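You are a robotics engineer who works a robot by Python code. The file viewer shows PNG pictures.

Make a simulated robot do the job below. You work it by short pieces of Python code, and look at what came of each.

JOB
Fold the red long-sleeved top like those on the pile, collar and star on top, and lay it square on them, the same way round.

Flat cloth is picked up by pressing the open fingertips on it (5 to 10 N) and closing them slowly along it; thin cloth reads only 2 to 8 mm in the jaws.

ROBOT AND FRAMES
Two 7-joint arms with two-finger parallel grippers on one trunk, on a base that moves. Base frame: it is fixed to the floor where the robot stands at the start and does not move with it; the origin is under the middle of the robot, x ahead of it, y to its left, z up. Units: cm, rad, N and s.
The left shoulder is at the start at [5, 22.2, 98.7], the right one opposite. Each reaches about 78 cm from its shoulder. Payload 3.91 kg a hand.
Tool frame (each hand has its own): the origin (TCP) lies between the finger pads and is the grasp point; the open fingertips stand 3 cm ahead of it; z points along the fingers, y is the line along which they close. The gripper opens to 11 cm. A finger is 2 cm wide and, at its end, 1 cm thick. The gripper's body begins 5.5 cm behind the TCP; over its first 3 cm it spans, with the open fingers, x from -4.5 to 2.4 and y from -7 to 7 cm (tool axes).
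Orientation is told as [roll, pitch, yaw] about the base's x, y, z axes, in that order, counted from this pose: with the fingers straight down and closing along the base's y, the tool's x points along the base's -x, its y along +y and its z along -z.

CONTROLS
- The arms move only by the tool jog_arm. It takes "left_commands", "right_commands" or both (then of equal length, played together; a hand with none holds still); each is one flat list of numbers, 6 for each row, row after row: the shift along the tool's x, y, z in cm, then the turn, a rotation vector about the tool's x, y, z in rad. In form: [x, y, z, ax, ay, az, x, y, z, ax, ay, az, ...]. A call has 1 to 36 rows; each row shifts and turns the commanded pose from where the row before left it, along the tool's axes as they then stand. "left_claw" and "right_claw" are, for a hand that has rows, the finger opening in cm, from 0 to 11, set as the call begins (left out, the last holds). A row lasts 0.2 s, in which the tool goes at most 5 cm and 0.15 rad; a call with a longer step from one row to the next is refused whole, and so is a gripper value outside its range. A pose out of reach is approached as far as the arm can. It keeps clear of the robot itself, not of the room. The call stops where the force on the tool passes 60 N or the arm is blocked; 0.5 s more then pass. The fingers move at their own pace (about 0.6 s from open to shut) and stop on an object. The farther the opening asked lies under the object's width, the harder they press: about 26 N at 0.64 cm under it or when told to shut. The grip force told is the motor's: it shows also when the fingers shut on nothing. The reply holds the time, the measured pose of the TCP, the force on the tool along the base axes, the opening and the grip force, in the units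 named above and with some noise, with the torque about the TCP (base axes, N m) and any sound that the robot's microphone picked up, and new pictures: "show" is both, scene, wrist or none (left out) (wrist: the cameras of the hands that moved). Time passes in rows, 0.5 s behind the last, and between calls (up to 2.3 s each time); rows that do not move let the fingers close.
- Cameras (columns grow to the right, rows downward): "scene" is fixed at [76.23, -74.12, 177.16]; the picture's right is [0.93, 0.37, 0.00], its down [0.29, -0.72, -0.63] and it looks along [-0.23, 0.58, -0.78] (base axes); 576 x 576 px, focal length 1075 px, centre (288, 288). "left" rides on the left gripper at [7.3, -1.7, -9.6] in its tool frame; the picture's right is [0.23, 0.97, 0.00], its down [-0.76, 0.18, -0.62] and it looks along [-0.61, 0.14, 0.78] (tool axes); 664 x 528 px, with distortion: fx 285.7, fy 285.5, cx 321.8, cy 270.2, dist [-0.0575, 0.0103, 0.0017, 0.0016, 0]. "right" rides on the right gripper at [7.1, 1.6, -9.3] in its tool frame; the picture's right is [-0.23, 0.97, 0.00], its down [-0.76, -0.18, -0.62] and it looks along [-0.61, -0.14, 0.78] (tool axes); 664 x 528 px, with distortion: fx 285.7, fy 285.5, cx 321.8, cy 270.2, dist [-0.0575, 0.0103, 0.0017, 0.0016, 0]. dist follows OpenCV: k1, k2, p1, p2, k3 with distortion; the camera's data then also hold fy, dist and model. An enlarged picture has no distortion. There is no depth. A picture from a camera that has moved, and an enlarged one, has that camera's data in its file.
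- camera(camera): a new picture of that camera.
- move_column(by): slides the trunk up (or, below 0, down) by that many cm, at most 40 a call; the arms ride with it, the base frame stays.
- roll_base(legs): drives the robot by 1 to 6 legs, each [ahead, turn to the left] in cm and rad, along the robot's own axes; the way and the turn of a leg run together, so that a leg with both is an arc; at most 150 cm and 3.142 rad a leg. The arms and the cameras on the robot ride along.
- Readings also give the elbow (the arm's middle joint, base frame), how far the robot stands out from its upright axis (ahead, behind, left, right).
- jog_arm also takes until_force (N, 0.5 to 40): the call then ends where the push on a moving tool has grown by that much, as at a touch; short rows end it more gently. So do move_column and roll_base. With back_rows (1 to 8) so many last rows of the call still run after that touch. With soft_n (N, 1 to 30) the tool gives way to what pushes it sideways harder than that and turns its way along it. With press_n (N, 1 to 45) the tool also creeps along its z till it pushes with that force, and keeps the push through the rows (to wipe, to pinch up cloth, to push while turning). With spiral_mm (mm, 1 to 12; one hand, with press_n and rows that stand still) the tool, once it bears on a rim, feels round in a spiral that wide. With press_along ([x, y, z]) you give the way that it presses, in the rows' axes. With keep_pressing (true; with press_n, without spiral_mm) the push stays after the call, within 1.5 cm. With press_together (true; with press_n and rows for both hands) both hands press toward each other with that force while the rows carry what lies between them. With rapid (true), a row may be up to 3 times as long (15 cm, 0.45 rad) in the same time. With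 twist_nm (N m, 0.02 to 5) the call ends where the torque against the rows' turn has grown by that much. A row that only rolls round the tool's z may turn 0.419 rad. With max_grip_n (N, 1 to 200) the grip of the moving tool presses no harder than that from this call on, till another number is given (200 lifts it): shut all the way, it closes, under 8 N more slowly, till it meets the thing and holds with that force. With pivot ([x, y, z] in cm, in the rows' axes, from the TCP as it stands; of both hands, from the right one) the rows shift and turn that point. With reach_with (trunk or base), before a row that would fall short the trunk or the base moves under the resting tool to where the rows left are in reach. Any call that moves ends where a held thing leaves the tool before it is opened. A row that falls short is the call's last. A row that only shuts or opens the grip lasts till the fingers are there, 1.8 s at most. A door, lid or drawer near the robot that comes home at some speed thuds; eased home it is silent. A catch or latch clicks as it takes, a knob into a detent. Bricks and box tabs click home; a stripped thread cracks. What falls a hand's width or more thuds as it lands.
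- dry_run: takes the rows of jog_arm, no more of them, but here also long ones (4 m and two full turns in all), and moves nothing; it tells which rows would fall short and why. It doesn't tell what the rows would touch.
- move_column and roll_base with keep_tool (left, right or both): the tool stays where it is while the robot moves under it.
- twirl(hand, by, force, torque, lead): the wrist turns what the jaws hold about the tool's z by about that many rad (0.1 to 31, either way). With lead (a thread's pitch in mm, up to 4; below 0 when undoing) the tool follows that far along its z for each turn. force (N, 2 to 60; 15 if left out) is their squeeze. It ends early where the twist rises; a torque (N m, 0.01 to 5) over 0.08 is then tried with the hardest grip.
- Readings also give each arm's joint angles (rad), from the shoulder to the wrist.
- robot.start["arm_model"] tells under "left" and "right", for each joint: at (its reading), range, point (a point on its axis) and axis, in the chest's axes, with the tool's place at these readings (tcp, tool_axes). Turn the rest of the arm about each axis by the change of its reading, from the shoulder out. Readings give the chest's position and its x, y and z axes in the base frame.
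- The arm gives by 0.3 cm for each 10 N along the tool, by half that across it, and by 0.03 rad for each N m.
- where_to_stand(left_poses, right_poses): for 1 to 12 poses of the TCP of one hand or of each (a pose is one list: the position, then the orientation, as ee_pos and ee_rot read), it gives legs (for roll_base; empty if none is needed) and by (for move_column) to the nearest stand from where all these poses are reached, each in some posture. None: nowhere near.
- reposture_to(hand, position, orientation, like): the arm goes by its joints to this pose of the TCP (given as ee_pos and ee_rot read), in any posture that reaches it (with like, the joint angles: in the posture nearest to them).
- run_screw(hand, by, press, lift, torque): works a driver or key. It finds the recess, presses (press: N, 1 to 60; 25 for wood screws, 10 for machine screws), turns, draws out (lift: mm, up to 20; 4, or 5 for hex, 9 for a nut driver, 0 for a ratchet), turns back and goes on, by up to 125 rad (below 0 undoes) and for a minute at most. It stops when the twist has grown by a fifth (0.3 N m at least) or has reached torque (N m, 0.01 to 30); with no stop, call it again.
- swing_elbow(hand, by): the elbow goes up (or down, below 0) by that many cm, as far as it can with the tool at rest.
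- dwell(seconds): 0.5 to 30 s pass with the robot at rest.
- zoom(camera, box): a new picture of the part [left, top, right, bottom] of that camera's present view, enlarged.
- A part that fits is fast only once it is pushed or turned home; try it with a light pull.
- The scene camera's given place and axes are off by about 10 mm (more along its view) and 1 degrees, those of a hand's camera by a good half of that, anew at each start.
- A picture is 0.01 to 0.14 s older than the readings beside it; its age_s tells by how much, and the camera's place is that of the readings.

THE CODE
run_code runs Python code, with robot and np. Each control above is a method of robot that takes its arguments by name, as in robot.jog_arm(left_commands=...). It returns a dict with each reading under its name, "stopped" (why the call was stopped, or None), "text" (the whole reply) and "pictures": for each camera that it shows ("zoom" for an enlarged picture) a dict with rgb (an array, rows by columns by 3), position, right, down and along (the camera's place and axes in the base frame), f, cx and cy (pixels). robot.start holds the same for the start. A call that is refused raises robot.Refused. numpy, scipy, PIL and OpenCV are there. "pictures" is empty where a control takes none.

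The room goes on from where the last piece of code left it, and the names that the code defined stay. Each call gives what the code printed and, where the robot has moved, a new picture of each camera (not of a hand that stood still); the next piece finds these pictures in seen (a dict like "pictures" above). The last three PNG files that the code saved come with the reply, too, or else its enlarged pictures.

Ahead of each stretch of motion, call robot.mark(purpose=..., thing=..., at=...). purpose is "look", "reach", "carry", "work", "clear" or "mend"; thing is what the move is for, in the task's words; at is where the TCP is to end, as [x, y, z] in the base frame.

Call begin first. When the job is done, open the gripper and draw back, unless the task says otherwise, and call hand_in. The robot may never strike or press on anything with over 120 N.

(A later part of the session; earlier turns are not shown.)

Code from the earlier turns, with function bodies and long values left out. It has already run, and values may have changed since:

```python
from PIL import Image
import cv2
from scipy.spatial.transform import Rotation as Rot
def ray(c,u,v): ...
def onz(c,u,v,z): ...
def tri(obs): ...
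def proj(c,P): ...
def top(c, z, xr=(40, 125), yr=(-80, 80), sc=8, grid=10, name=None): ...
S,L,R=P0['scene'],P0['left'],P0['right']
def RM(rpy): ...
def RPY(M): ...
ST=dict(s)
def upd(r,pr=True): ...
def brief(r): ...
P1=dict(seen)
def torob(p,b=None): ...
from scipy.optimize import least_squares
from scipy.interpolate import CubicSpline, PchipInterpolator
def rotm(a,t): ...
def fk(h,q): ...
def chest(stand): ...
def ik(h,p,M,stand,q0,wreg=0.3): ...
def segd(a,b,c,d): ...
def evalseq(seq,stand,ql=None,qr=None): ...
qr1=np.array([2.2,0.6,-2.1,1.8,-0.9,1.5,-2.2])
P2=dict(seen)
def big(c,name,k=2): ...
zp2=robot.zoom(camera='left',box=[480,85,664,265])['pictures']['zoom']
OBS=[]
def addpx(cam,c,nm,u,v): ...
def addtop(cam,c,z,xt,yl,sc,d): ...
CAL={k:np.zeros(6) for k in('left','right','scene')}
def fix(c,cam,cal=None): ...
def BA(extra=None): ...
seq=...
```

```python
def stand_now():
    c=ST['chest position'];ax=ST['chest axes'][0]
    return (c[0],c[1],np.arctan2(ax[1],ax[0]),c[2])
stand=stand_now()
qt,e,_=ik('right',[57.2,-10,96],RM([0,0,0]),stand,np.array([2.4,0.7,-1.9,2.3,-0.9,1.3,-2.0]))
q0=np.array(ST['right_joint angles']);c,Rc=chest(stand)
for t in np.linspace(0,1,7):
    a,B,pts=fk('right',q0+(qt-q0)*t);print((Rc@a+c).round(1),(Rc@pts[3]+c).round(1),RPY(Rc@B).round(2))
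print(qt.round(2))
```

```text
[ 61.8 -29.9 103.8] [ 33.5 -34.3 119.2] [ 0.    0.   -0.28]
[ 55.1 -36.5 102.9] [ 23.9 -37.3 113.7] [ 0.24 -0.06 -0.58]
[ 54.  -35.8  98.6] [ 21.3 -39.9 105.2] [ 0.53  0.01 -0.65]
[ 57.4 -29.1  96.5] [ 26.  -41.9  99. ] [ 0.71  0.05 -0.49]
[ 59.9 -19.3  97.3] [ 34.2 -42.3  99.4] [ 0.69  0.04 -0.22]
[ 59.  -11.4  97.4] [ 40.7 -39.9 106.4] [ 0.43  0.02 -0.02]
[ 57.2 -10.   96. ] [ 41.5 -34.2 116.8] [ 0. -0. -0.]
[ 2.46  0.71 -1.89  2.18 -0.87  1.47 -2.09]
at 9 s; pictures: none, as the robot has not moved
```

```python
robot.mark(purpose='reach',thing='red long-sleeved top (shoulder)',at=[57.2,-10,96])
r=robot.reposture_to(hand='right',position=[57.2,-10,96],orientation=[0,0,0],like=[float(v) for v in qt]);upd(r)
def pose(h): return np.array(ST[h+'_ee_pos'],float),RM(ST[h+'_ee_rot'])
def P(p,rpy=(0,0,0)): return np.array(p,float),RM(rpy)
def torows(seq):
    out=[]
    for (p0,M0),(p1,M1) in zip(seq[:-1],seq[1:]):
        out+=list(M0.T@(p1-p0))+list(Rot.from_matrix(M0.T@M1).as_rotvec())
    return [float(v) for v in out]
from scipy.spatial.transform import RotationSpline
def plan(wl=None,wr=None,v=3.5,w=0.11,n=None,ease=0.25,knots=None):
    W={h:[pose(h)]+list(x) for h,x in(('left',wl),('right',wr)) if x}
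    m=len(next(iter(W.values())))
    d=np.array([max(max(np.linalg.norm(x[i+1][0]-x[i][0])/v,Rot.from_matrix(x[i][1].T@x[i+1][1]).magnitude()/w,0.05) for x in W.values()) for i in range(m-1)])
    if knots is not None: d=np.array(knots,float)
    T=np.r_[0,np.cumsum(d)]
    if n is None: n=int(np.ceil(T[-1]/(1-ease)))+1
    u=(np.arange(n)+.5)/n;vel=np.minimum(1,np.minimum(u,1-u)/max(ease,1e-6));tt=np.r_[0,np.cumsum(vel)];tt=np.clip(tt/tt[-1]*T[-1],0,T[-1])
    out={}
    for h,x in W.items():
        ps=PchipInterpolator(T,np.array([a for a,_ in x]))(tt)
        M0=x[0][1];rv=[np.zeros(3)]
        E=np.unwrap(np.array([RPY(b) for _,b in x]),axis=0)
        es=PchipInterpolator(T,E)(tt)
        out[h]=[(p,RM(e)) for p,e in zip(ps,es)]
    return out
def args(pl): return {h+'_commands':torows(x) for h,x in pl.items()}
def dry(pl):
    r=robot.dry_run(**args(pl));print('rows',len(next(iter(pl.values())))-1,r['text']);return r
def go(pl,pr=True,**kw):
    n=len(next(iter(pl.values())))-1
    for i in range(0,n,36):
        r=robot.jog_arm(**args({h:x[i:i+37] for h,x in pl.items()}),**kw);upd(r,pr)
        if r['stopped']: break
    return r
pl=plan([P([86,-7,93],[0,-0.15,0]),P([88.2,-9,85],[0,-0.15,0])],[P([57.2,-8.8,90]),P([57.2,-8.35,85])])
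dry(pl);
```

```text
left [ 78.36   0.84 103.7 ] [-0.002 -0.002 -0.278] F [0.7, -1.7, 0.3] gap 11.0 gf 0.2 q [ 2.28  0.17 -1.89  1.15 -0.87  1.7  -2.22] el [66.6, 26.7, 117.5]
right [57.15 -9.99 95.93] [-0.002 -0.002  0.002] F [0.9, -0.2, -0.1] gap 11.0 gf 0.1 q [ 2.38  0.73 -1.81  2.19 -0.9   1.51 -2.05] el [42.4, -34.8, 115.5]
base [32.97, 10.48, -0.274] chest [32.72, 10.12, 98.81] t 15.0
rows 11 every row is in reach
at 15 s; pictures: scene, right
```

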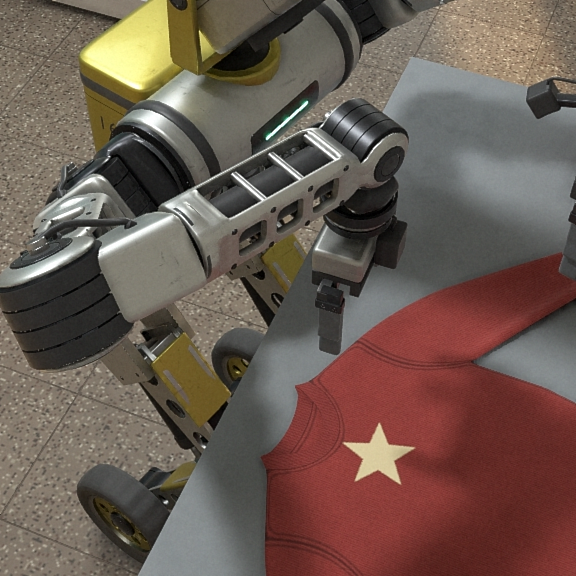

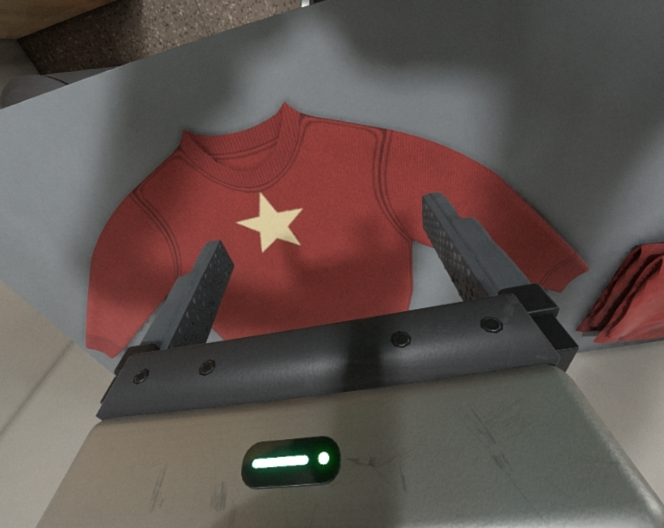

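```python
P3=dict(seen)
pl=plan([P([86,-7,93],[0,-0.15,0]),P([87.7,-9,84],[0,-0.15,0])],[P([57.2,-8.8,90]),P([57.2,-8.35,84])])
robot.mark(purpose='reach',thing='red long-sleeved top (shoulder and hem)',at=[87.7,-9,81.3])
r=go(pl,left_claw=5,right_claw=5)
```

```text
left [87.68 -8.98 84.01] [ 0.003 -0.15  -0.002] F [-0.6, 0.9, 2.9] gap 4.97 gf 0.0 q [ 1.81 -0.22 -2.07  0.62 -1.12  1.39 -2.1 ] el [68.4, 14.6, 104.7]
right [57.19 -8.34 84.05] [0.002 0.004 0.   ] F [-0.1, -0.2, 0.3] gap 5.05 gf 0.2 q [ 2.18  0.63 -2.    2.34 -1.23  1.22 -1.87] el [47.4, -33.8, 112.4]
base [32.97, 10.48, -0.274] chest [32.71, 10.12, 98.74] t 17.6
at 18 s; pictures: scene, right, left
```

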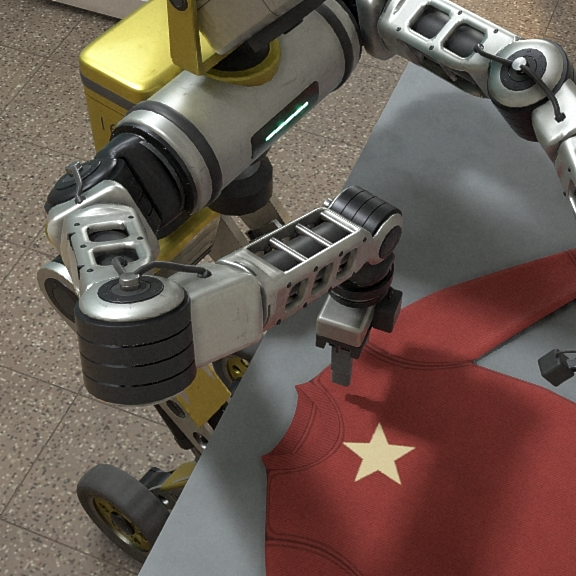

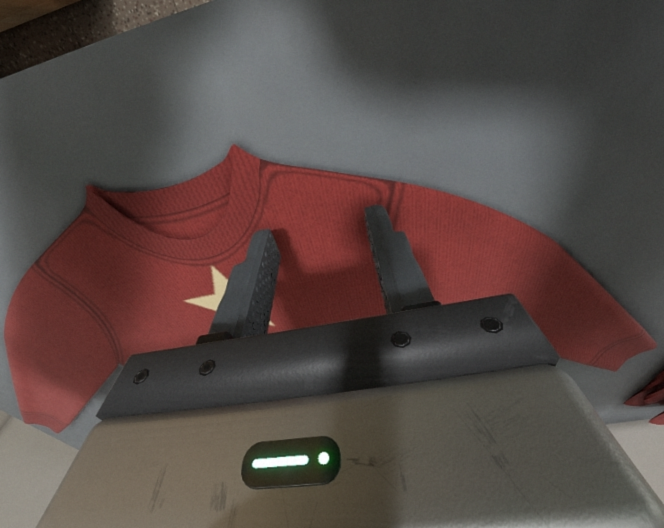

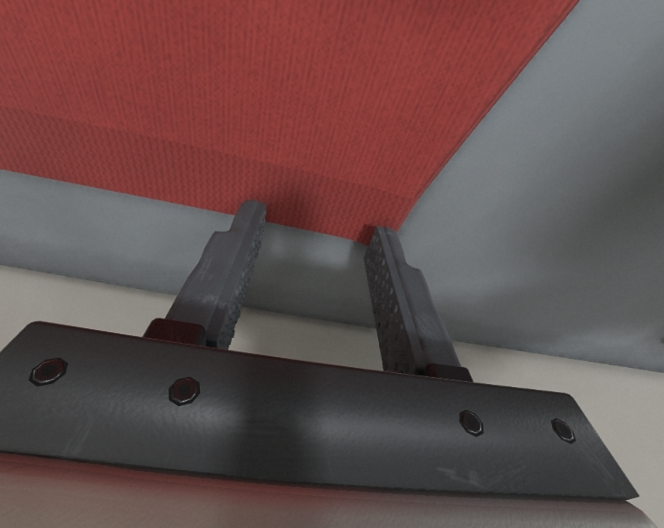

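```python
P4=dict(seen)
for nm,(u,v) in dict(coL=(234,144),coR=(87,185),s5=(213,265),s4=(184,300)).items(): addpx('right',P4['right'],nm,u,v)
for nm,(u,v) in dict(coL=(285,101),coR=(184,129),s5=(261,192),s4=(236,221),s3=(303,209),s2=(263,252),s1=(301,247),apL=(413,240),cuLb=(589,270)).items(): addpx('right',P3['right'],nm,u,v)
FT=BA()
def view(cam,z,xr,yr,sc=20,grid=2,name='a.png',marks=(),c=None):
    c=seen[cam] if c is None else c
    im=top(fix(c,cam),z,xr,yr,sc,grid)
    for x,y in marks: cv2.circle(im,(int((yr[1]-y)*sc),int((xr[1]-x)*sc)),4,(0,255,0),-1)
    Image.fromarray(im).save(name)
zc=FT['s5'][2]
view('right',zc,(48,70),(-26,4),sc=28,marks=[(57.2,-5.35),(57.2,-11.35)],name='a.png')
view('left',zc,(78,98),(-24,4),sc=28,marks=[(88.15,-6),(88.15,-12)],name='b.png')
```

```text
rms 0.6274440460653675 table 77.95664302133227
{'left': array([-0.007, -0.007,  0.002,  0.301, -0.24 ,  0.91 ]), 'right': array([-0.003, -0.001,  0.013, -0.018,  0.129, -1.7  ]), 'scene': array([ 0.008,  0.001,  0.009, -0.124, -0.024, -0.16 ])}
{'apL': [69.4, -1.9, 78.4], 'apR': [68.9, -32.8, 78.3], 'coL': [52.1, -12.0, 78.3], 'coR': [51.9, -21.8, 78.3], 'cuLa': [82.4, 17.8, 78.9], 'cuLb': [79.0, 20.7, 78.8], 'cuRa': [81.3, -53.4, 78.5], 'cuRb': [77.8, -56.1, 78.5], 'hemL': [90.6, -4.5, 78.4], 'hemR': [89.8, -31.0, 78.3], 's1': [66.9, -14.9, 78.6], 's2': [66.8, -19.6, 78.4], 's3': [62.3, -13.2, 78.4], 's4': [62.2, -21.1, 78.4], 's5': [59.5, -17.0, 78.4], 'tFL': [101.2, 46.4, 78.0], 'tNL': [47.2, 47.4, 78.0], 'tNR': [45.3, -57.2, 78.0]}
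at 18 s; pictures: a.png, b.png
```

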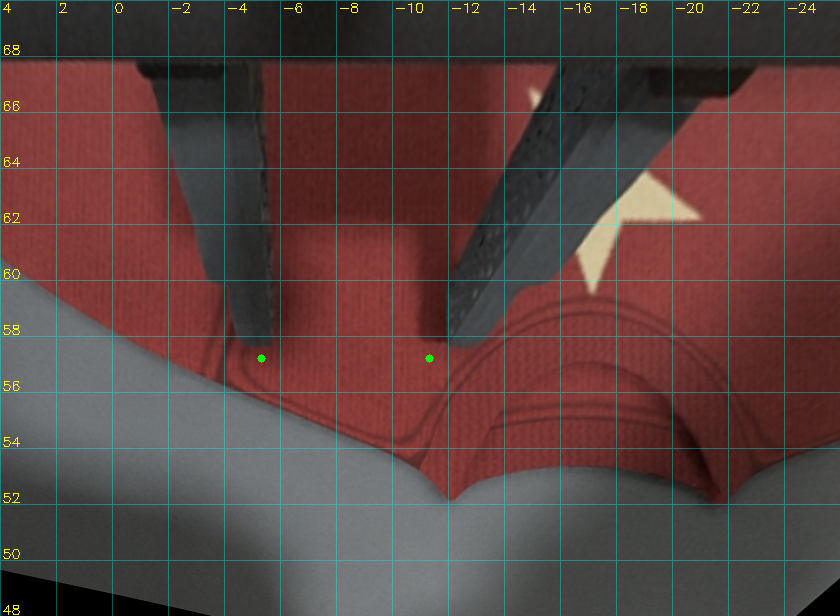

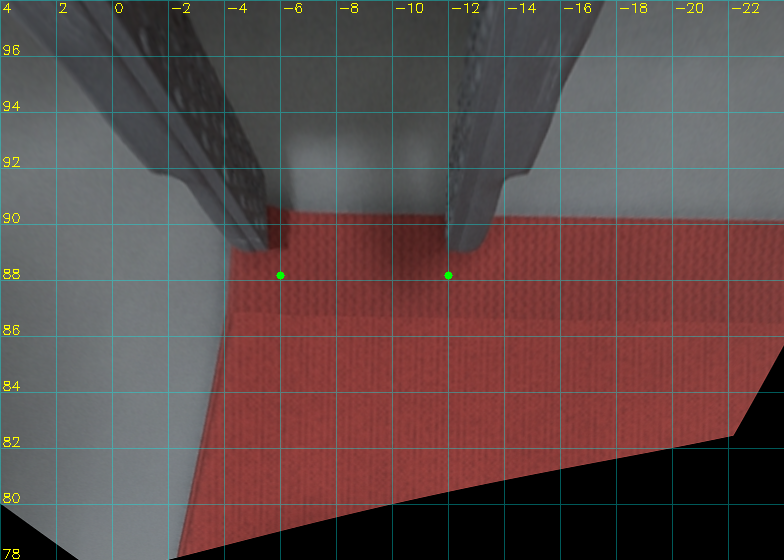

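```python
robot.mark(purpose='reach',thing='red long-sleeved top (shoulder and hem)',at=[88,-9,81])
rows=[0,0,0.5,0,0,0]*3+[0]*6*7
r=robot.jog_arm(left_commands=rows,right_commands=rows,press_n=7);upd(r);print(r['text'][-400:])
```

```text
left [87.91 -9.03 82.12] [ 0.002 -0.15  -0.002] F [-1.0, -0.3, 1.2] gap 4.97 gf 0.1 q [ 1.77 -0.22 -2.08  0.6  -1.13  1.36 -2.11] el [68.5, 14.4, 103.6]
right [57.2  -8.33 81.24] [0.    0.002 0.   ] F [-1.7, -0.9, 7.7] gap 5.05 gf 0.1 q [ 2.11  0.61 -2.05  2.35 -1.34  1.17 -1.83] el [48.6, -33.7, 111.1]
base [32.97, 10.48, -0.274] chest [32.69, 10.12, 98.74] t 19.8
11.1]
left joints allow a turn about the tool's z of: [0.873, -5.236]
right joints allow a turn about the tool's z of: [5.236, -1.222]
trunk travel left (down, up): [-22.9, 25.3]
robot x, y, heading: [32.97, 10.48, -0.274]
stands out: [62.0, 29.0, 29.0, 45.0]
chest position: [32.69, 10.12, 98.74]
chest axes: [[0.9618, -0.2739, 0.0003], [0.2739, 0.9618, 0.0], [-0.0003, 0.0001, 1.0]]
stops so far: 1
at 20 s; pictures: scene, right, left
```

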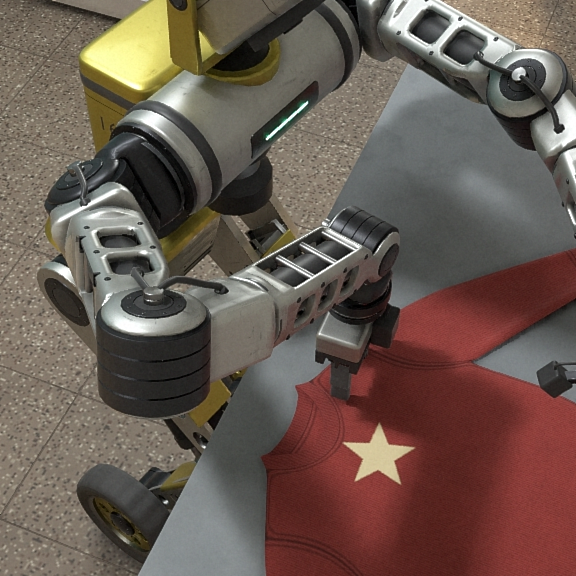

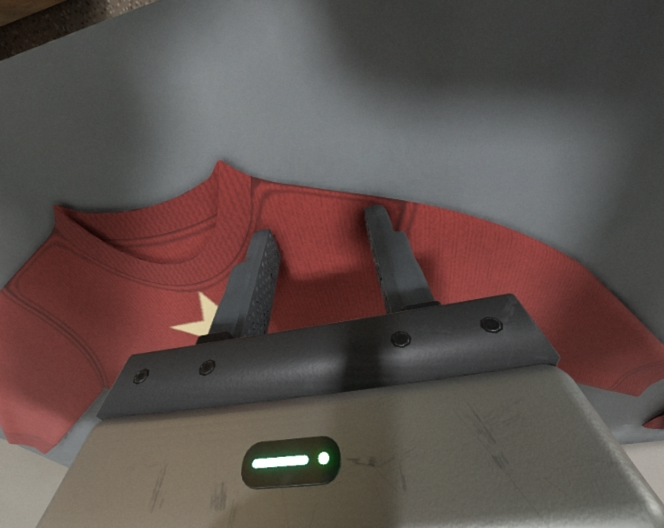

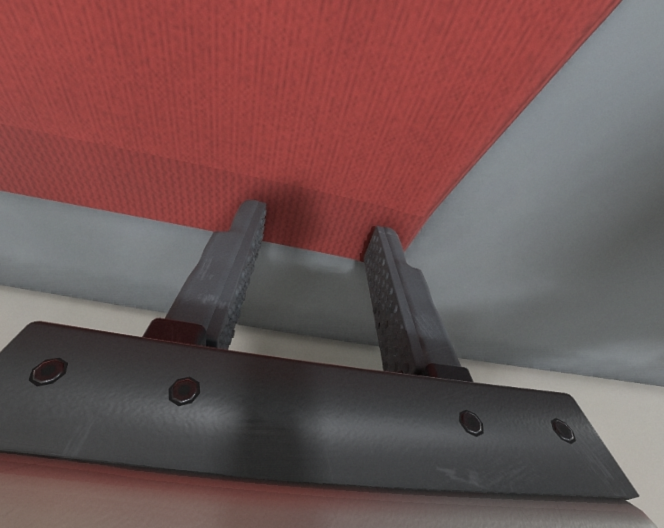

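```python
rows=[0,0,0.3,0,0,0]*2+[0]*6*5
r=robot.jog_arm(left_commands=rows,press_n=7);upd(r);print(r['text'][:200])
```

```text
left [88.08 -8.94 81.34] [ 0.   -0.15  0.  ] F [0.6, -0.1, 7.6] gap 4.97 gf 0.0 q [ 1.76 -0.22 -2.08  0.6  -1.14  1.35 -2.11] el [68.6, 14.4, 103.1]
right [57.2  -8.33 81.24] [0. 0. 0.] F [-1.3, -1.0, 6.8] gap 5.05 gf 0.3 q [ 2.11  0.61 -2.05  2.35 -1.34  1.17 -1.83] el [48.6, -33.7, 111.1]
base [32.97, 10.48, -0.274] chest [32.66, 10.13, 98.75] t 21.4
time: 21.4
left_ee_pos: [88.08, -8.94, 81.34]
left_ee_rot: [0.0, -0.15, 0.0]
left_ft_force: [0.6, -0.1, 7.6]
left_mean force: [0.38, 0.46, 4.93]
left_wrist_torque: [0.11, 0.08, -0.04]
left_finger_gap:
at 21 s; pictures: scene, left
```

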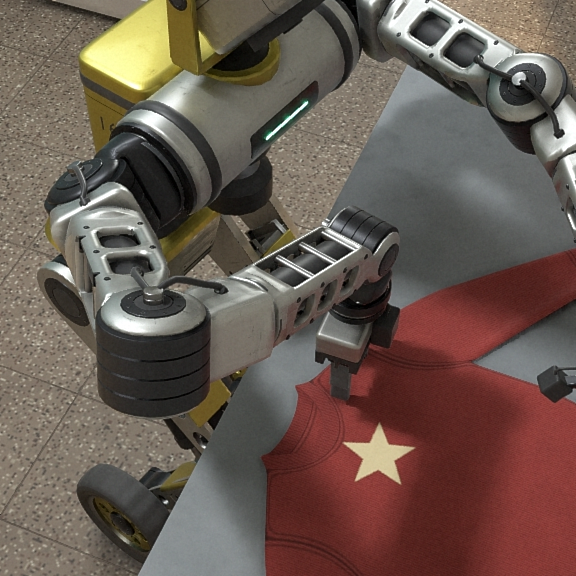

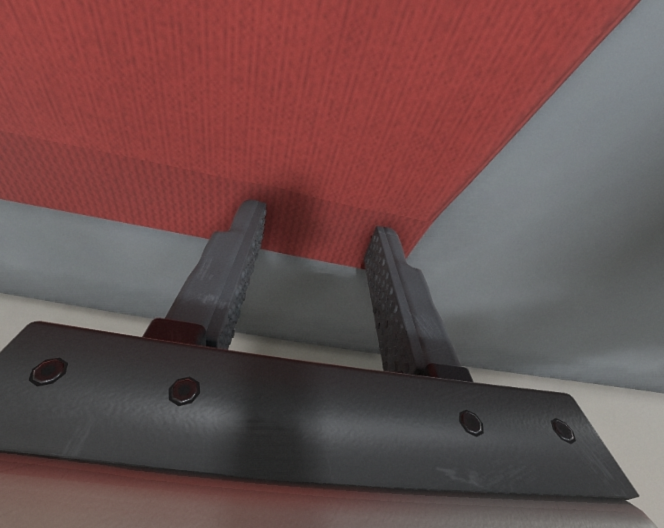

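```python
rows=[0]*6*7
r=robot.jog_arm(left_commands=rows,right_commands=rows,press_n=7,left_claw=0,right_claw=0,max_grip_n=25);upd(r)
a=robot.zoom(camera='left',box=[220,150,440,330]);b=robot.zoom(camera='right',box=[220,140,440,320])
```

```text
left [88.09 -8.96 81.34] [ 0.    -0.154  0.005] F [0.0, -0.4, 8.0] gap 0.42 gf 25.9 q [ 1.76 -0.22 -2.08  0.6  -1.14  1.35 -2.1 ] el [68.6, 14.4, 103.1]
right [57.25 -8.3  81.25] [-0.002  0.     0.   ] F [-0.3, -1.1, 6.8] gap 0.37 gf 26.0 q [ 2.11  0.61 -2.04  2.35 -1.34  1.17 -1.83] el [48.7, -33.7, 111.0]
base [32.97, 10.48, -0.274] chest [32.65, 10.14, 98.74] t 24.4
at 24 s; pictures: scene, right, left, 032_zoom.png, 033_zoom.png
```

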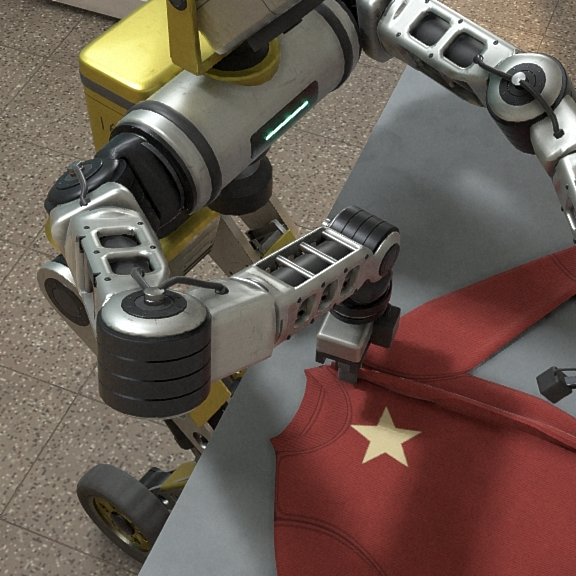

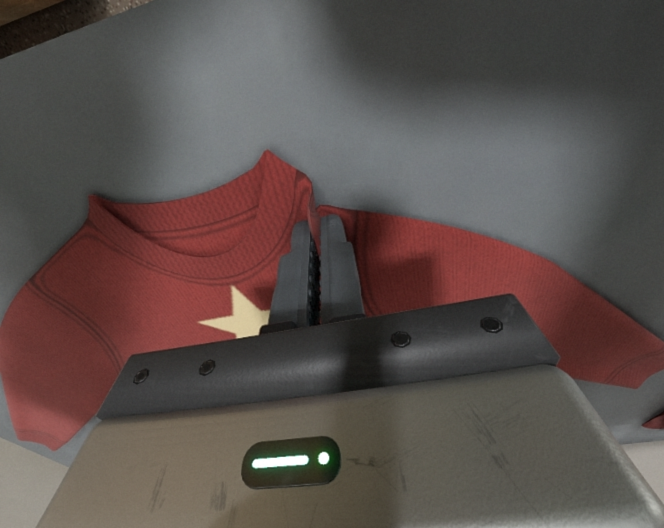

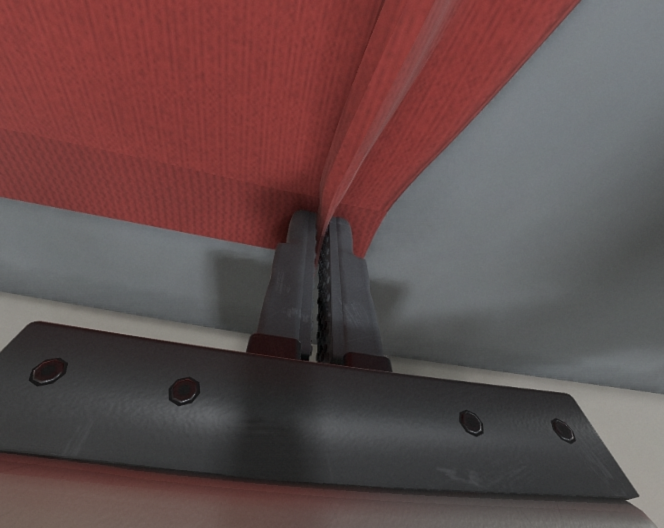

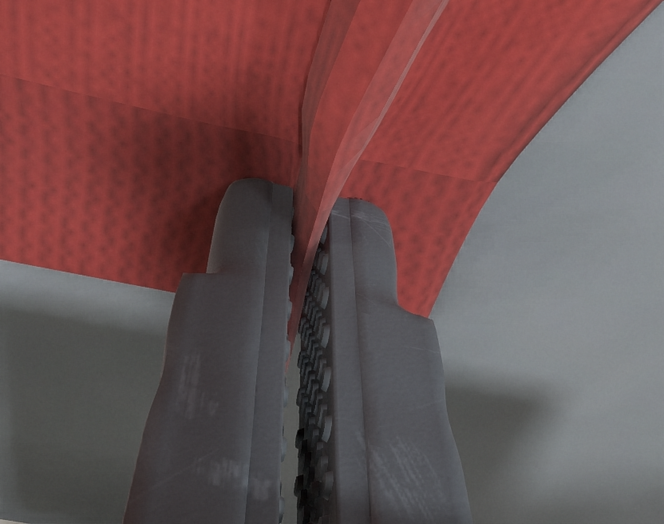

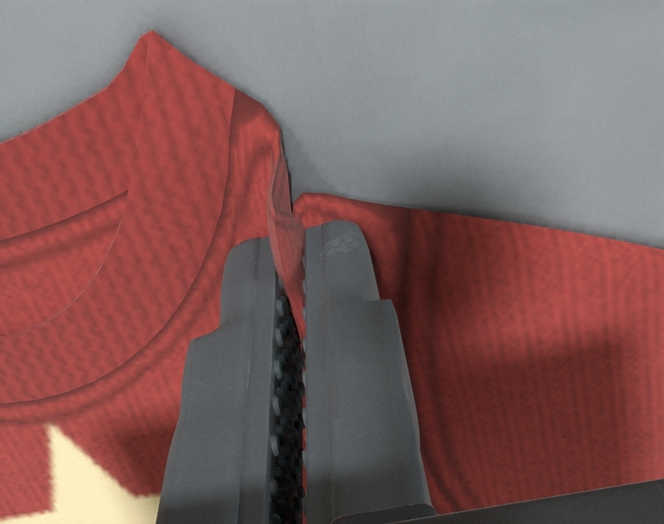

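```python
def tip(h):
    p,M=pose(h);return p+3*M[:,2]
def T(p,rpy=(0,0,0)):
    M=RM(rpy);return np.array(p,float)-3*M[:,2],M
def ridge_now():
    a,b=tip('left'),tip('right');d=a-b
    return np.r_[(a+b)/2,np.arctan2(d[1],d[0]),np.linalg.norm(d),ST['left_ee_rot'],ST['right_ee_rot']]
def ridge_plan(keys,n,ease=0.25):
    K=np.array([ridge_now()]+[np.array(k,float) for k in keys])
    d=np.maximum(np.linalg.norm(np.diff(K[:,:3],axis=0),axis=1),1.0);Tt=np.r_[0,np.cumsum(d)]
    u=(np.arange(n)+.5)/n;vel=np.minimum(1,np.minimum(u,1-u)/ease);tt=np.r_[0,np.cumsum(vel)];tt=np.clip(tt/tt[-1]*Tt[-1],0,Tt[-1])
    Q=PchipInterpolator(Tt,K)(tt);out={'left':[],'right':[]}
    for q in Q:
        u=np.array([np.cos(q[3]),np.sin(q[3]),0])*q[4]/2
        out['left'].append(T(q[:3]+u,q[5:8]));out['right'].append(T(q[:3]-u,q[8:11]))
    out['left'][0]=pose('left');out['right'][0]=pose('right')
    return out
print(ridge_now().round(2))
D=31.2
up=[[72.8,-6,90,0.03,D,0,-0.2,0.03,0.0,0,0.03],[72.2,2,103,0.15,D,0,-0.3,0.15,0.2,0,0.15],[71.5,11,116,0.32,D,0,-0.42,0.32,0.42,0,0.32],[71,18,126.5,0.45,D,0,-0.55,0.45,0.6,0,0.45]]
pl=ridge_plan(up,30);dry(pl);
```

```text
[72.9  -8.63 78.31 -0.02 31.31  0.   -0.15  0.   -0.    0.    0.  ]
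rows 30 right hand would fall short: row 17, 18, 19, 20, 21, 22, 23, 24, 25, 26, 27, 28, 29 (row 17: the arm would meet the robot's body; short by 1.5 cm and 0.035 rad; another posture of the arm reaches the last pose; with reach_with the robot looks for a place from which the rows are in reach)
at 24 s; pictures: scene
```

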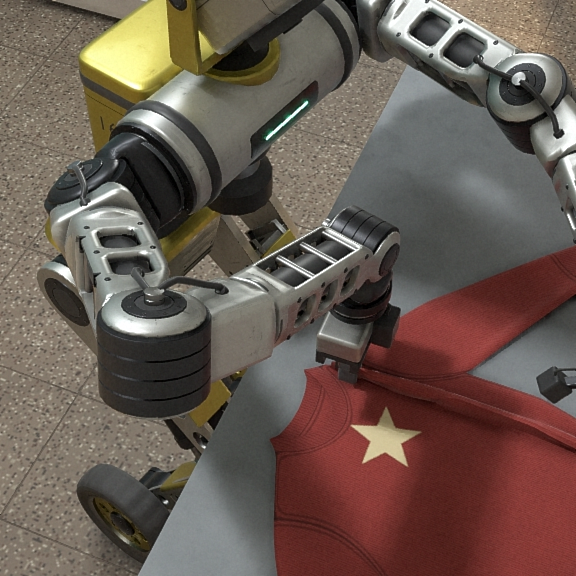

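```python
cands={}
for nm,dx,th,pit in [('a',2,0.6,-0.6),('b',4,0.6,-0.7),('c',3,0.8,-0.6),('d',6,0.6,-0.8)]:
    up=[[73,-6,90,0.04,D,0,-0.25,0.04,0.0,0,0.04],[72.2+dx*0.7,2,103,th*0.35,D,0,pit*0.65,th*0.35,0.2,0,th*0.35],[71.5+dx,11,116,th*0.72,D,0,pit*0.85,th*0.72,0.42,0,th*0.72],[71+dx,18,126.5,th,D,0,pit,th,0.6,0,th]]
    cands[nm]=ridge_plan(up,30);print(nm);dry(cands[nm])
```

```text
a
rows 30 right hand would fall short: row 20, 21, 22, 23, 24, 25, 26, 27, 28, 29 (row 20: the arm would meet the robot's body; short by 2.0 cm and 0.052 rad; the last pose is in reach with the trunk moved by 10.0 cm; with reach_with the robot looks for a place from which the rows are in reach)
b
rows 30 right hand would fall short: row 25, 26, 27, 28 (row 25: joint 6 at its end (1 is at the shoulder); short by 1.3 cm and 0.035 rad; the last pose is in reach with the trunk moved by 10.0 cm; with reach_with the robot looks for a place from which the rows are in reach)
c
rows 30 right hand would fall short: row 23, 24, 25, 26, 27, 28, 30 (row 23: joint 6 at its end (1 is at the shoulder); short by 0.7 cm and 0.017 rad; the last pose is in reach with the trunk moved by 15.0 cm; with reach_with the robot looks for a place from which the rows are in reach)
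d
rows 30 right hand would fall short: row 24, 25, 26, 27, 28 (row 24: joint 6 at its end (1 is at the shoulder); short by 1.0 cm and 0.017 rad; the last pose is in reach with the trunk moved by 15.0 cm; with reach_with the robot looks for a place from which the rows are in reach)
at 24 s; pictures: scene
```

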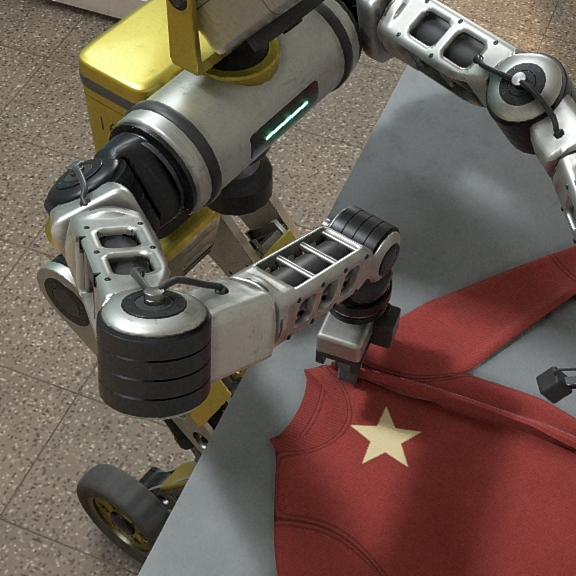

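```python
def sh(keys,dz): return [[k[0],k[1],k[2]+dz]+list(k[3:]) for k in keys]
up=[[73.5,-3,96,0.08,D,0,-0.28,0.08,0.08,0,0.08],[74.5,4,106,0.22,D,0,-0.4,0.22,0.25,0,0.22],[75,12,117,0.4,D,0,-0.52,0.4,0.47,0,0.4],[75,19,126.5,0.52,D,0,-0.6,0.52,0.65,0,0.52]]
down=[[74.5,16,117,0.42,D,0,-0.52,0.42,0.62,0,0.42],[73.5,10,105,0.25,D,0,-0.42,0.25,0.6,0,0.25],[72,-1,92,0.12,D,0,-0.35,0.12,0.55,0,0.12],[71.5,-10,83,0.08,D,0,-0.38,0.08,0.55,0,0.08],[71.5,-14.5,79.3,0.08,D,0,-0.42,0.08,0.55,0,0.08]]
a=ridge_plan(sh(up,-8),24);dry(a)
b=ridge_plan(sh(up+down,-8),36,ease=0.02);dry(b);
```

```text
rows 24 every row is in reach
rows 36 every row is in reach
at 24 s; pictures: scene
```

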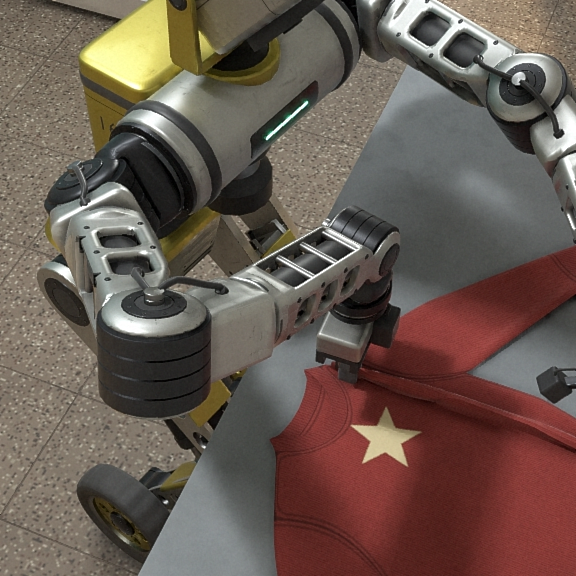

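```python
robot.mark(purpose='work',thing='red long-sleeved top (lift to turn it over)',at=[88,-9,89.3])
r=robot.move_column(by=8);upd(r)
```

```text
left [88.13 -8.96 88.86] [ 0.003 -0.15   0.004] F [1.0, -0.5, 1.2] gap 0.41 gf 26.2 q [ 1.75 -0.23 -2.09  0.59 -1.13  1.35 -2.1 ] el [68.5, 14.3, 110.8]
right [57.21 -8.36 88.96] [0.    0.003 0.   ] F [0.3, 0.3, -0.7] gap 0.37 gf 26.4 q [ 2.1   0.61 -2.05  2.35 -1.35  1.17 -1.83] el [48.7, -33.7, 118.8]
base [32.97, 10.48, -0.274] chest [32.72, 10.11, 106.63] t 26.0
at 26 s; pictures: scene, right, left
```

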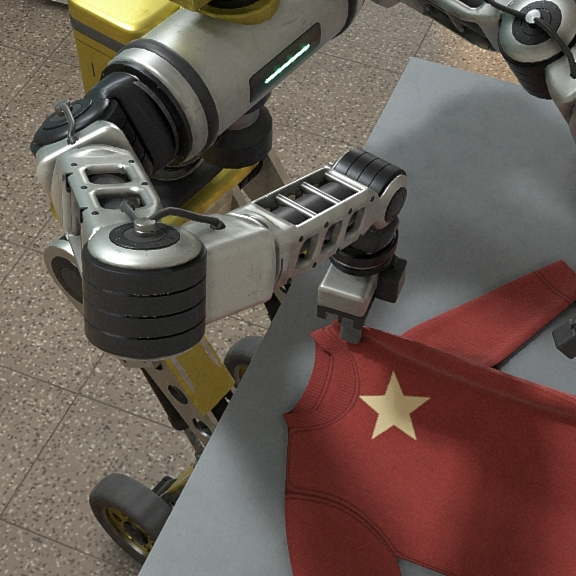

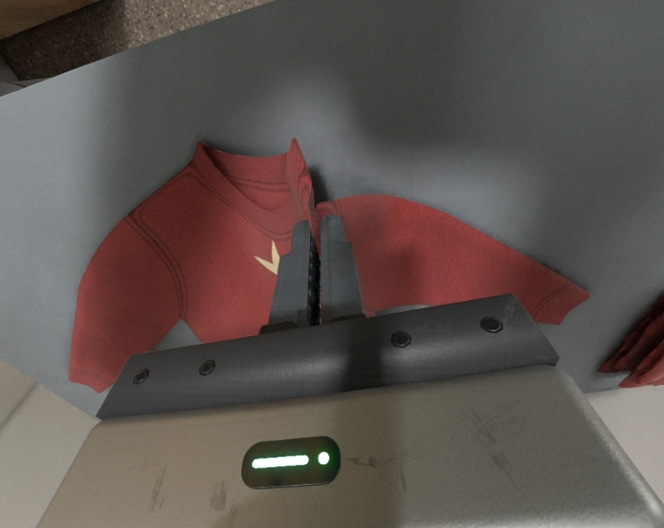

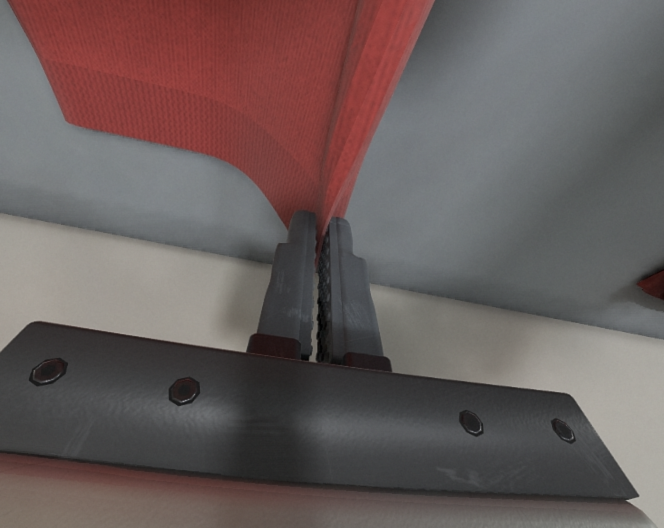

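```python
robot.mark(purpose='work',thing='red long-sleeved top (lift to turn it over)',at=[87,26,129])
pl=ridge_plan(up,26);r=go(pl)
```

```text
left [ 87.96  19.2  121.45] [-0.004 -0.534  0.422] F [-0.8, -0.1, 0.1] gap 0.41 gf 26.0 q [ 2.58  0.45 -2.15  1.28 -1.25  1.67 -1.87] el [61.7, 36.8, 129.5]
right [ 61.22   4.58 119.71] [ 0.475 -0.002  0.398] F [-0.9, 0.8, -0.4] gap 0.37 gf 26.0 q [ 2.26  0.32 -1.42  1.5  -0.54  1.62 -2.39] el [50.6, -26.0, 125.3]
base [32.97, 10.48, -0.274] chest [32.72, 10.11, 106.75] t 30.4
at 30 s; pictures: scene, right, left
```

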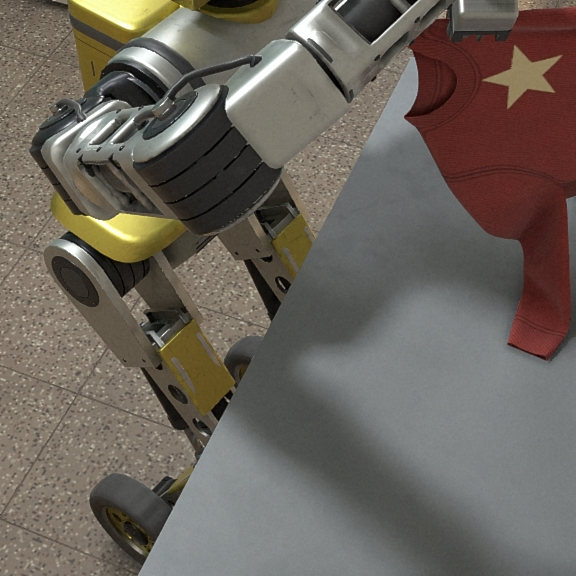

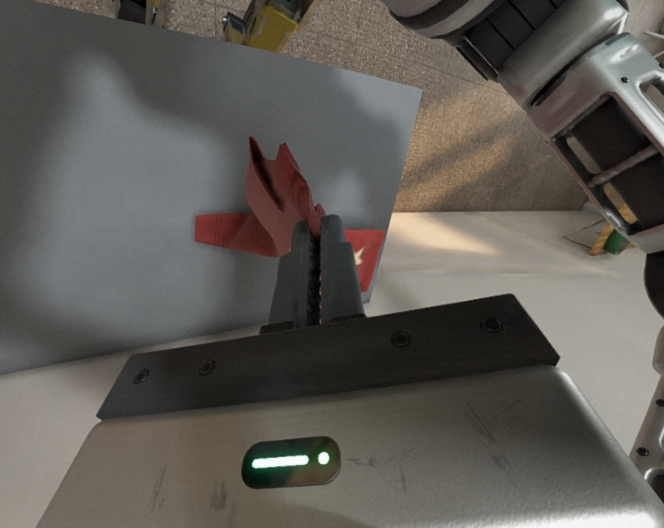

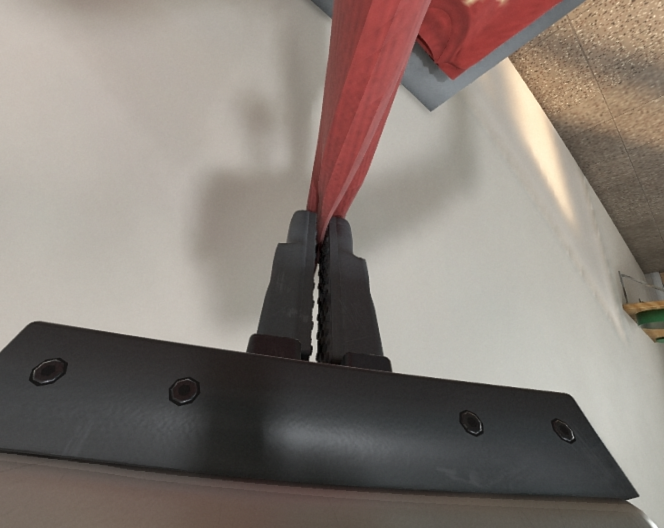

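```python
print(r['text']);print(ridge_now().round(2))
for i in range(17,27): print(i,pl['left'][i][0].round(1),pl['right'][i][0].round(1))
```

```text
time: 30.4
left_ee_pos: [87.96, 19.2, 121.45]
left_ee_rot: [-0.004, -0.534, 0.422]
left_ft_force: [-0.8, -0.1, 0.1]
left_wrist_torque: [-0.19, 0.07, 0.01]
left_finger_gap: 0.41
left_grasp_force: 26.0
left_joint angles: [2.581, 0.447, -2.15, 1.276, -1.25, 1.669, -1.873]
left_elbow: [61.7, 36.8, 129.5]
right_ee_pos: [61.22, 4.58, 119.71]
right_ee_rot: [0.475, -0.002, 0.398]
right_ft_force: [-0.9, 0.8, -0.4]
right_wrist_torque: [0.04, -0.23, -0.2]
right_finger_gap: 0.37
right_grasp_force: 26.0
right_joint angles: [2.258, 0.325, -1.424, 1.503, -0.541, 1.616, -2.388]
right_elbow: [50.6, -26.0, 125.3]
right hand out of reach, approached as far as the arm can: row 19 (row 19: the arm would meet the robot's body; short by 2.1 cm and 0.052 rad)
left joints allow a turn about the tool's z of: [1.047, -4.887]
right joints allow a turn about the tool's z of: [0.0, -0.873]
trunk travel left (down, up): [-30.9, 17.3]
robot x, y, heading: [32.97, 10.48, -0.274]
stands out: [54.0, 29.0, 41.0, 36.0]
chest position: [32.72, 10.11, 106.75]
chest axes: [[0.9618, -0.2739, -0.0002], [0.2739, 0.9618, 0.0001], [0.0001, -0.0001, 1.0]]
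stops so far: 1
[ 75.03  12.83 117.95   0.45  31.94  -0.    -0.53   0.42   0.48  -0.     0.4 ]
17 [ 88.2  15.5 117.4] [ 60.9   3.6 117.5]
18 [ 88.   17.3 119.4] [ 61.1   4.6 119.5]
19 [ 87.8  19.2 121.4] [ 61.4   5.6 121.5]
20 [ 87.6  21.  123.4] [ 61.7   6.6 123.5]
21 [ 87.4  22.5 125.1] [ 61.9   7.5 125.1]
22 [ 87.3  23.7 126.5] [ 62.1   8.3 126.5]
23 [ 87.2  24.7 127.6] [ 62.2   8.9 127.5]
24 [ 87.1  25.4 128.4] [ 62.3   9.3 128.3]
25 [ 87.1  25.8 128.8] [ 62.3   9.6 128.7]
26 [ 87.1  25.9 129. ] [ 62.4   9.7 128.9]
at 30 s; pictures: none, as the robot has not moved
```

```python
for nm,k in dict(a=[77,19,127,0.7,D,0,-0.6,0.7,0.7,0,0.7],b=[76,17,127,0.6,D,0,-0.65,0.6,0.8,0,0.6],c=[76,19,127,0.6,D,0,-0.65,0.6,0.65,-0.2,0.6],d=[78,20,127,0.75,D,0,-0.65,0.75,0.5,0,0.75],e=[76,15,127,0.52,D,0,-0.65,0.52,0.65,0,0.52]).items():
    print(nm);cands[nm]=ridge_plan([k],10);dry(cands[nm])
```

```text
a
rows 10 right hand would fall short: row 1 (row 1: the arm would meet the robot's body; short by 1.1 cm and 0.017 rad; the last pose is in reach with the trunk moved by 5.0 cm; with reach_with the robot looks for a place from which the rows are in reach)
b
rows 10 right hand would fall short: row 1 (row 1: the arm would meet the robot's body; short by 1.1 cm and 0.017 rad; another posture of the arm reaches the last pose; with reach_with the robot looks for a place from which the rows are in reach)
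c
rows 10 right hand would fall short: row 1, 2, 3, 4, 5, 6, 7, 8 (row 1: the arm would meet the robot's body; short by 1.1 cm and 0.017 rad; another posture of the arm reaches the last pose; with reach_with the robot looks for a place from which the rows are in reach)
d
rows 10 right hand would fall short: row 1, 8, 9 (row 1: the arm would meet the robot's body; short by 1.2 cm and 0.017 rad; the last pose is in reach with the trunk moved by 10.0 cm; with reach_with the robot looks for a place from which the rows are in reach)
e
rows 10 right hand would fall short: row 1, 2 (row 1: the arm would meet the robot's body; short by 1.1 cm and 0.0 rad; another posture of the arm reaches the last pose; with reach_with the robot looks for a place from which the rows are in reach)
at 33 s; pictures: scene
```

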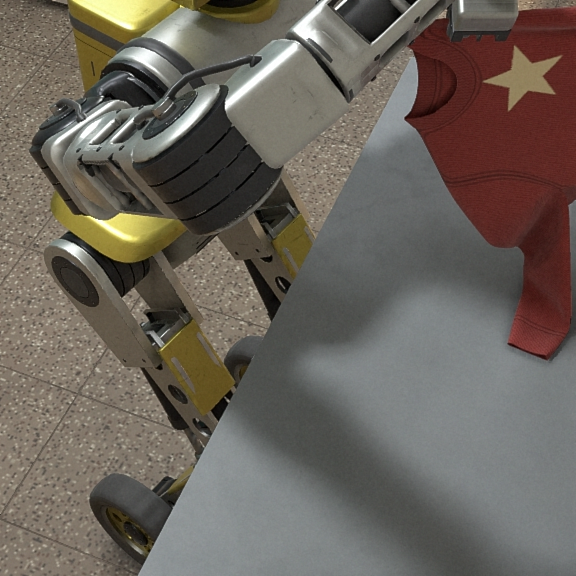

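```python
down=[[75,11,119,0.40,D,0,-0.52,0.40,0.6,0,0.45],[73.8,7,106,0.25,D,0,-0.42,0.25,0.6,0,0.27],[72,-3,92,0.12,D,0,-0.4,0.12,0.55,0,0.12],[71.5,-11,83,0.08,D,0,-0.48,0.08,0.55,0,0.08],[71.5,-15,79.3,0.08,D,0,-0.55,0.08,0.55,0,0.08]]
b=ridge_plan(sh(down,-9),30);dry(b)
print(robot.dry_run(right_commands=[0]*6)['text'])
for sft in ([0,0,1],[0,0,2],[-1,0,0],[0,-1,0]): print(sft,robot.dry_run(right_commands=sft+[0,0,0])['text'])
print(robot.dry_run(right_commands=[0,0,0,0,0,-0.1])['text'])
```

```text
rows 30 right hand would fall short: row 1 (row 1: the arm would meet the robot's body; short by 0.6 cm and 0.0 rad; another posture of the arm reaches the last pose; with reach_with the robot looks for a place from which the rows are in reach)
every row is in reach
[0, 0, 1] every row is in reach
[0, 0, 2] every row is in reach
[-1, 0, 0] every row is in reach
[0, -1, 0] every row is in reach
every row is in reach
at 33 s; pictures: scene
```

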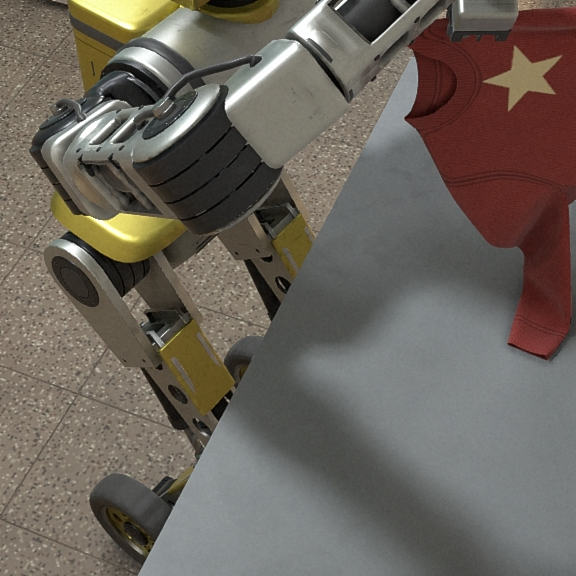

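```python
_rp=ridge_plan
def ridge_plan(keys,n,ease=0.25,nb=5):
    K=np.array([ridge_now()]+[np.array(k,float) for k in keys])
    d=np.maximum(np.linalg.norm(np.diff(K[:,:3],axis=0),axis=1),1.0);Tt=np.r_[0,np.cumsum(d)]
    u=(np.arange(n)+.5)/n;vel=np.minimum(1,np.minimum(u,1-u)/ease);tt=np.r_[0,np.cumsum(vel)];tt=np.clip(tt/tt[-1]*Tt[-1],0,Tt[-1])
    Q=PchipInterpolator(Tt,K)(tt);out={'left':[],'right':[]}
    dz=(tip('left')[2]-tip('right')[2])/2
    for q,t in zip(Q,tt):
        u=np.array([np.cos(q[3]),np.sin(q[3]),0])*q[4]/2+np.array([0,0,dz*max(0,1-t/8)])
        out['left'].append(T(q[:3]+u,q[5:8]));out['right'].append(T(q[:3]-u,q[8:11]))
    return out
up2=[[76.6,15,122,0.55,D,0,-0.58,0.55,0.6,0,0.58],[77,19.5,128,0.66,D,0,-0.65,0.66,0.75,0,0.7]]
down=[[76.5,15,119,0.5,D,0,-0.58,0.5,0.68,0,0.58],[74.5,9,106,0.28,D,0,-0.45,0.28,0.6,0,0.35],[72,-2,92,0.12,D,0,-0.38,0.12,0.55,0,0.12],[71.5,-10.5,83,0.08,D,0,-0.42,0.08,0.55,0,0.08],[71.5,-15,79.5,0.08,D,0,-0.48,0.08,0.55,0,0.08]]
dry(ridge_plan(up2,9));dry(ridge_plan(up2+down,36,ease=0.02));
```

```text
rows 9 right hand would fall short: row 8 (row 8: joint 6 at its end (1 is at the shoulder); short by 1.2 cm and 0.017 rad; the last pose is in reach with the trunk moved by 10.0 cm; with reach_with the robot looks for a place from which the rows are in reach)
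rows 36 right hand would fall short: row 6 (row 6: joint 6 at its end (1 is at the shoulder); short by 1.1 cm and 0.035 rad; another posture of the arm reaches the last pose; with reach_with the robot looks for a place from which the rows are in reach)
at 33 s; pictures: scene
```

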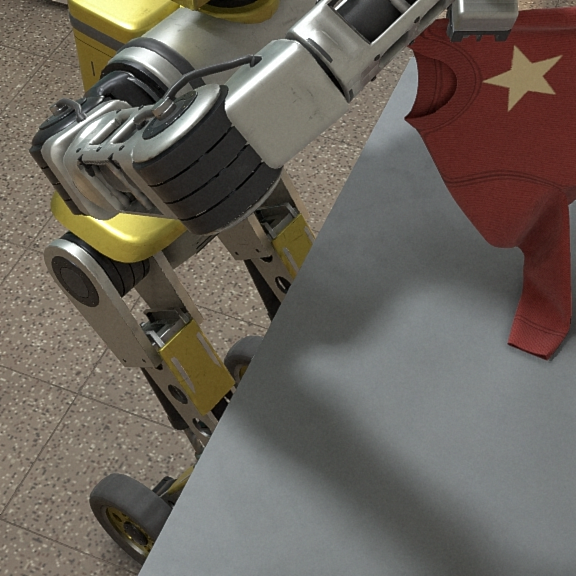

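```python
for nm,k in dict(a=([76.6,15,122,0.55,D,0,-0.58,0.55,0.65,-0.05,0.58],[77,19,127.5,0.64,D,0,-0.65,0.64,0.9,-0.12,0.68]),b=([76.6,15,122,0.55,D,0,-0.58,0.55,0.6,-0.08,0.58],[77,19,127.5,0.64,D,0,-0.65,0.64,0.8,-0.2,0.72]),c=([76.4,14.5,122,0.55,D,0,-0.58,0.55,0.62,0,0.56],[76.5,18,127,0.62,D,0,-0.65,0.62,0.82,0,0.62])).items():
    print(nm);cands[nm]=list(k);dry(ridge_plan(list(k),9));dry(ridge_plan(list(k)+down,36,ease=0.02))
```

```text
a
rows 9 every row is in reach
rows 36 every row is in reach
b
rows 9 every row is in reach
rows 36 every row is in reach
c
rows 9 every row is in reach
rows 36 every row is in reach
at 33 s; pictures: scene
```

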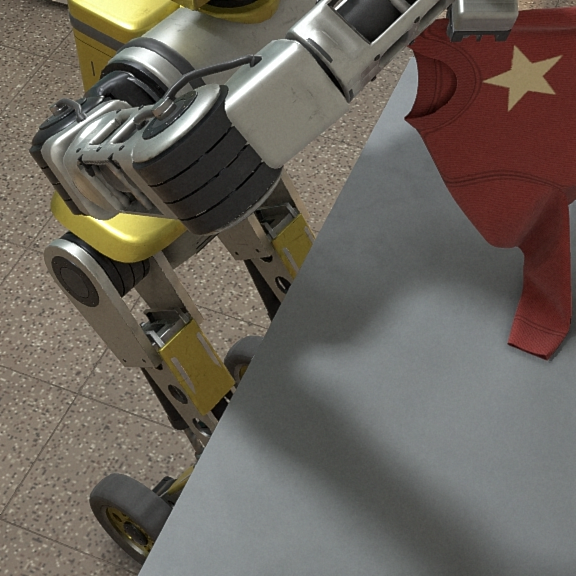

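```python
robot.mark(purpose='work',thing='red long-sleeved top (lift to turn it over)',at=[88,27,130])
r=go(ridge_plan(cands['a'],9));print([l for l in r['text'].split('\n') if 'reach' in l or 'sound' in l]);print(ridge_now().round(2))
```

```text
left [ 88.03  27.29 129.91] [-0.003 -0.649  0.642] F [-1.3, -0.8, -1.1] gap 0.41 gf 26.5 q [ 2.69  0.42 -2.24  1.03 -1.34  1.82 -1.99] el [59.3, 36.7, 131.2]
right [ 65.71   7.79 129.33] [ 0.895 -0.115  0.682] F [-2.7, 0.9, -2.0] gap 0.37 gf 25.8 q [ 2.17  0.02 -1.25  0.82 -0.34  1.86 -2.72] el [55.1, -18.1, 124.0]
base [32.97, 10.48, -0.274] chest [32.71, 10.13, 106.71] t 34.8
[]
[ 76.94  19.06 127.49   0.64  31.24  -0.    -0.65   0.64   0.9   -0.12   0.68]
at 35 s; pictures: scene, right, left
```

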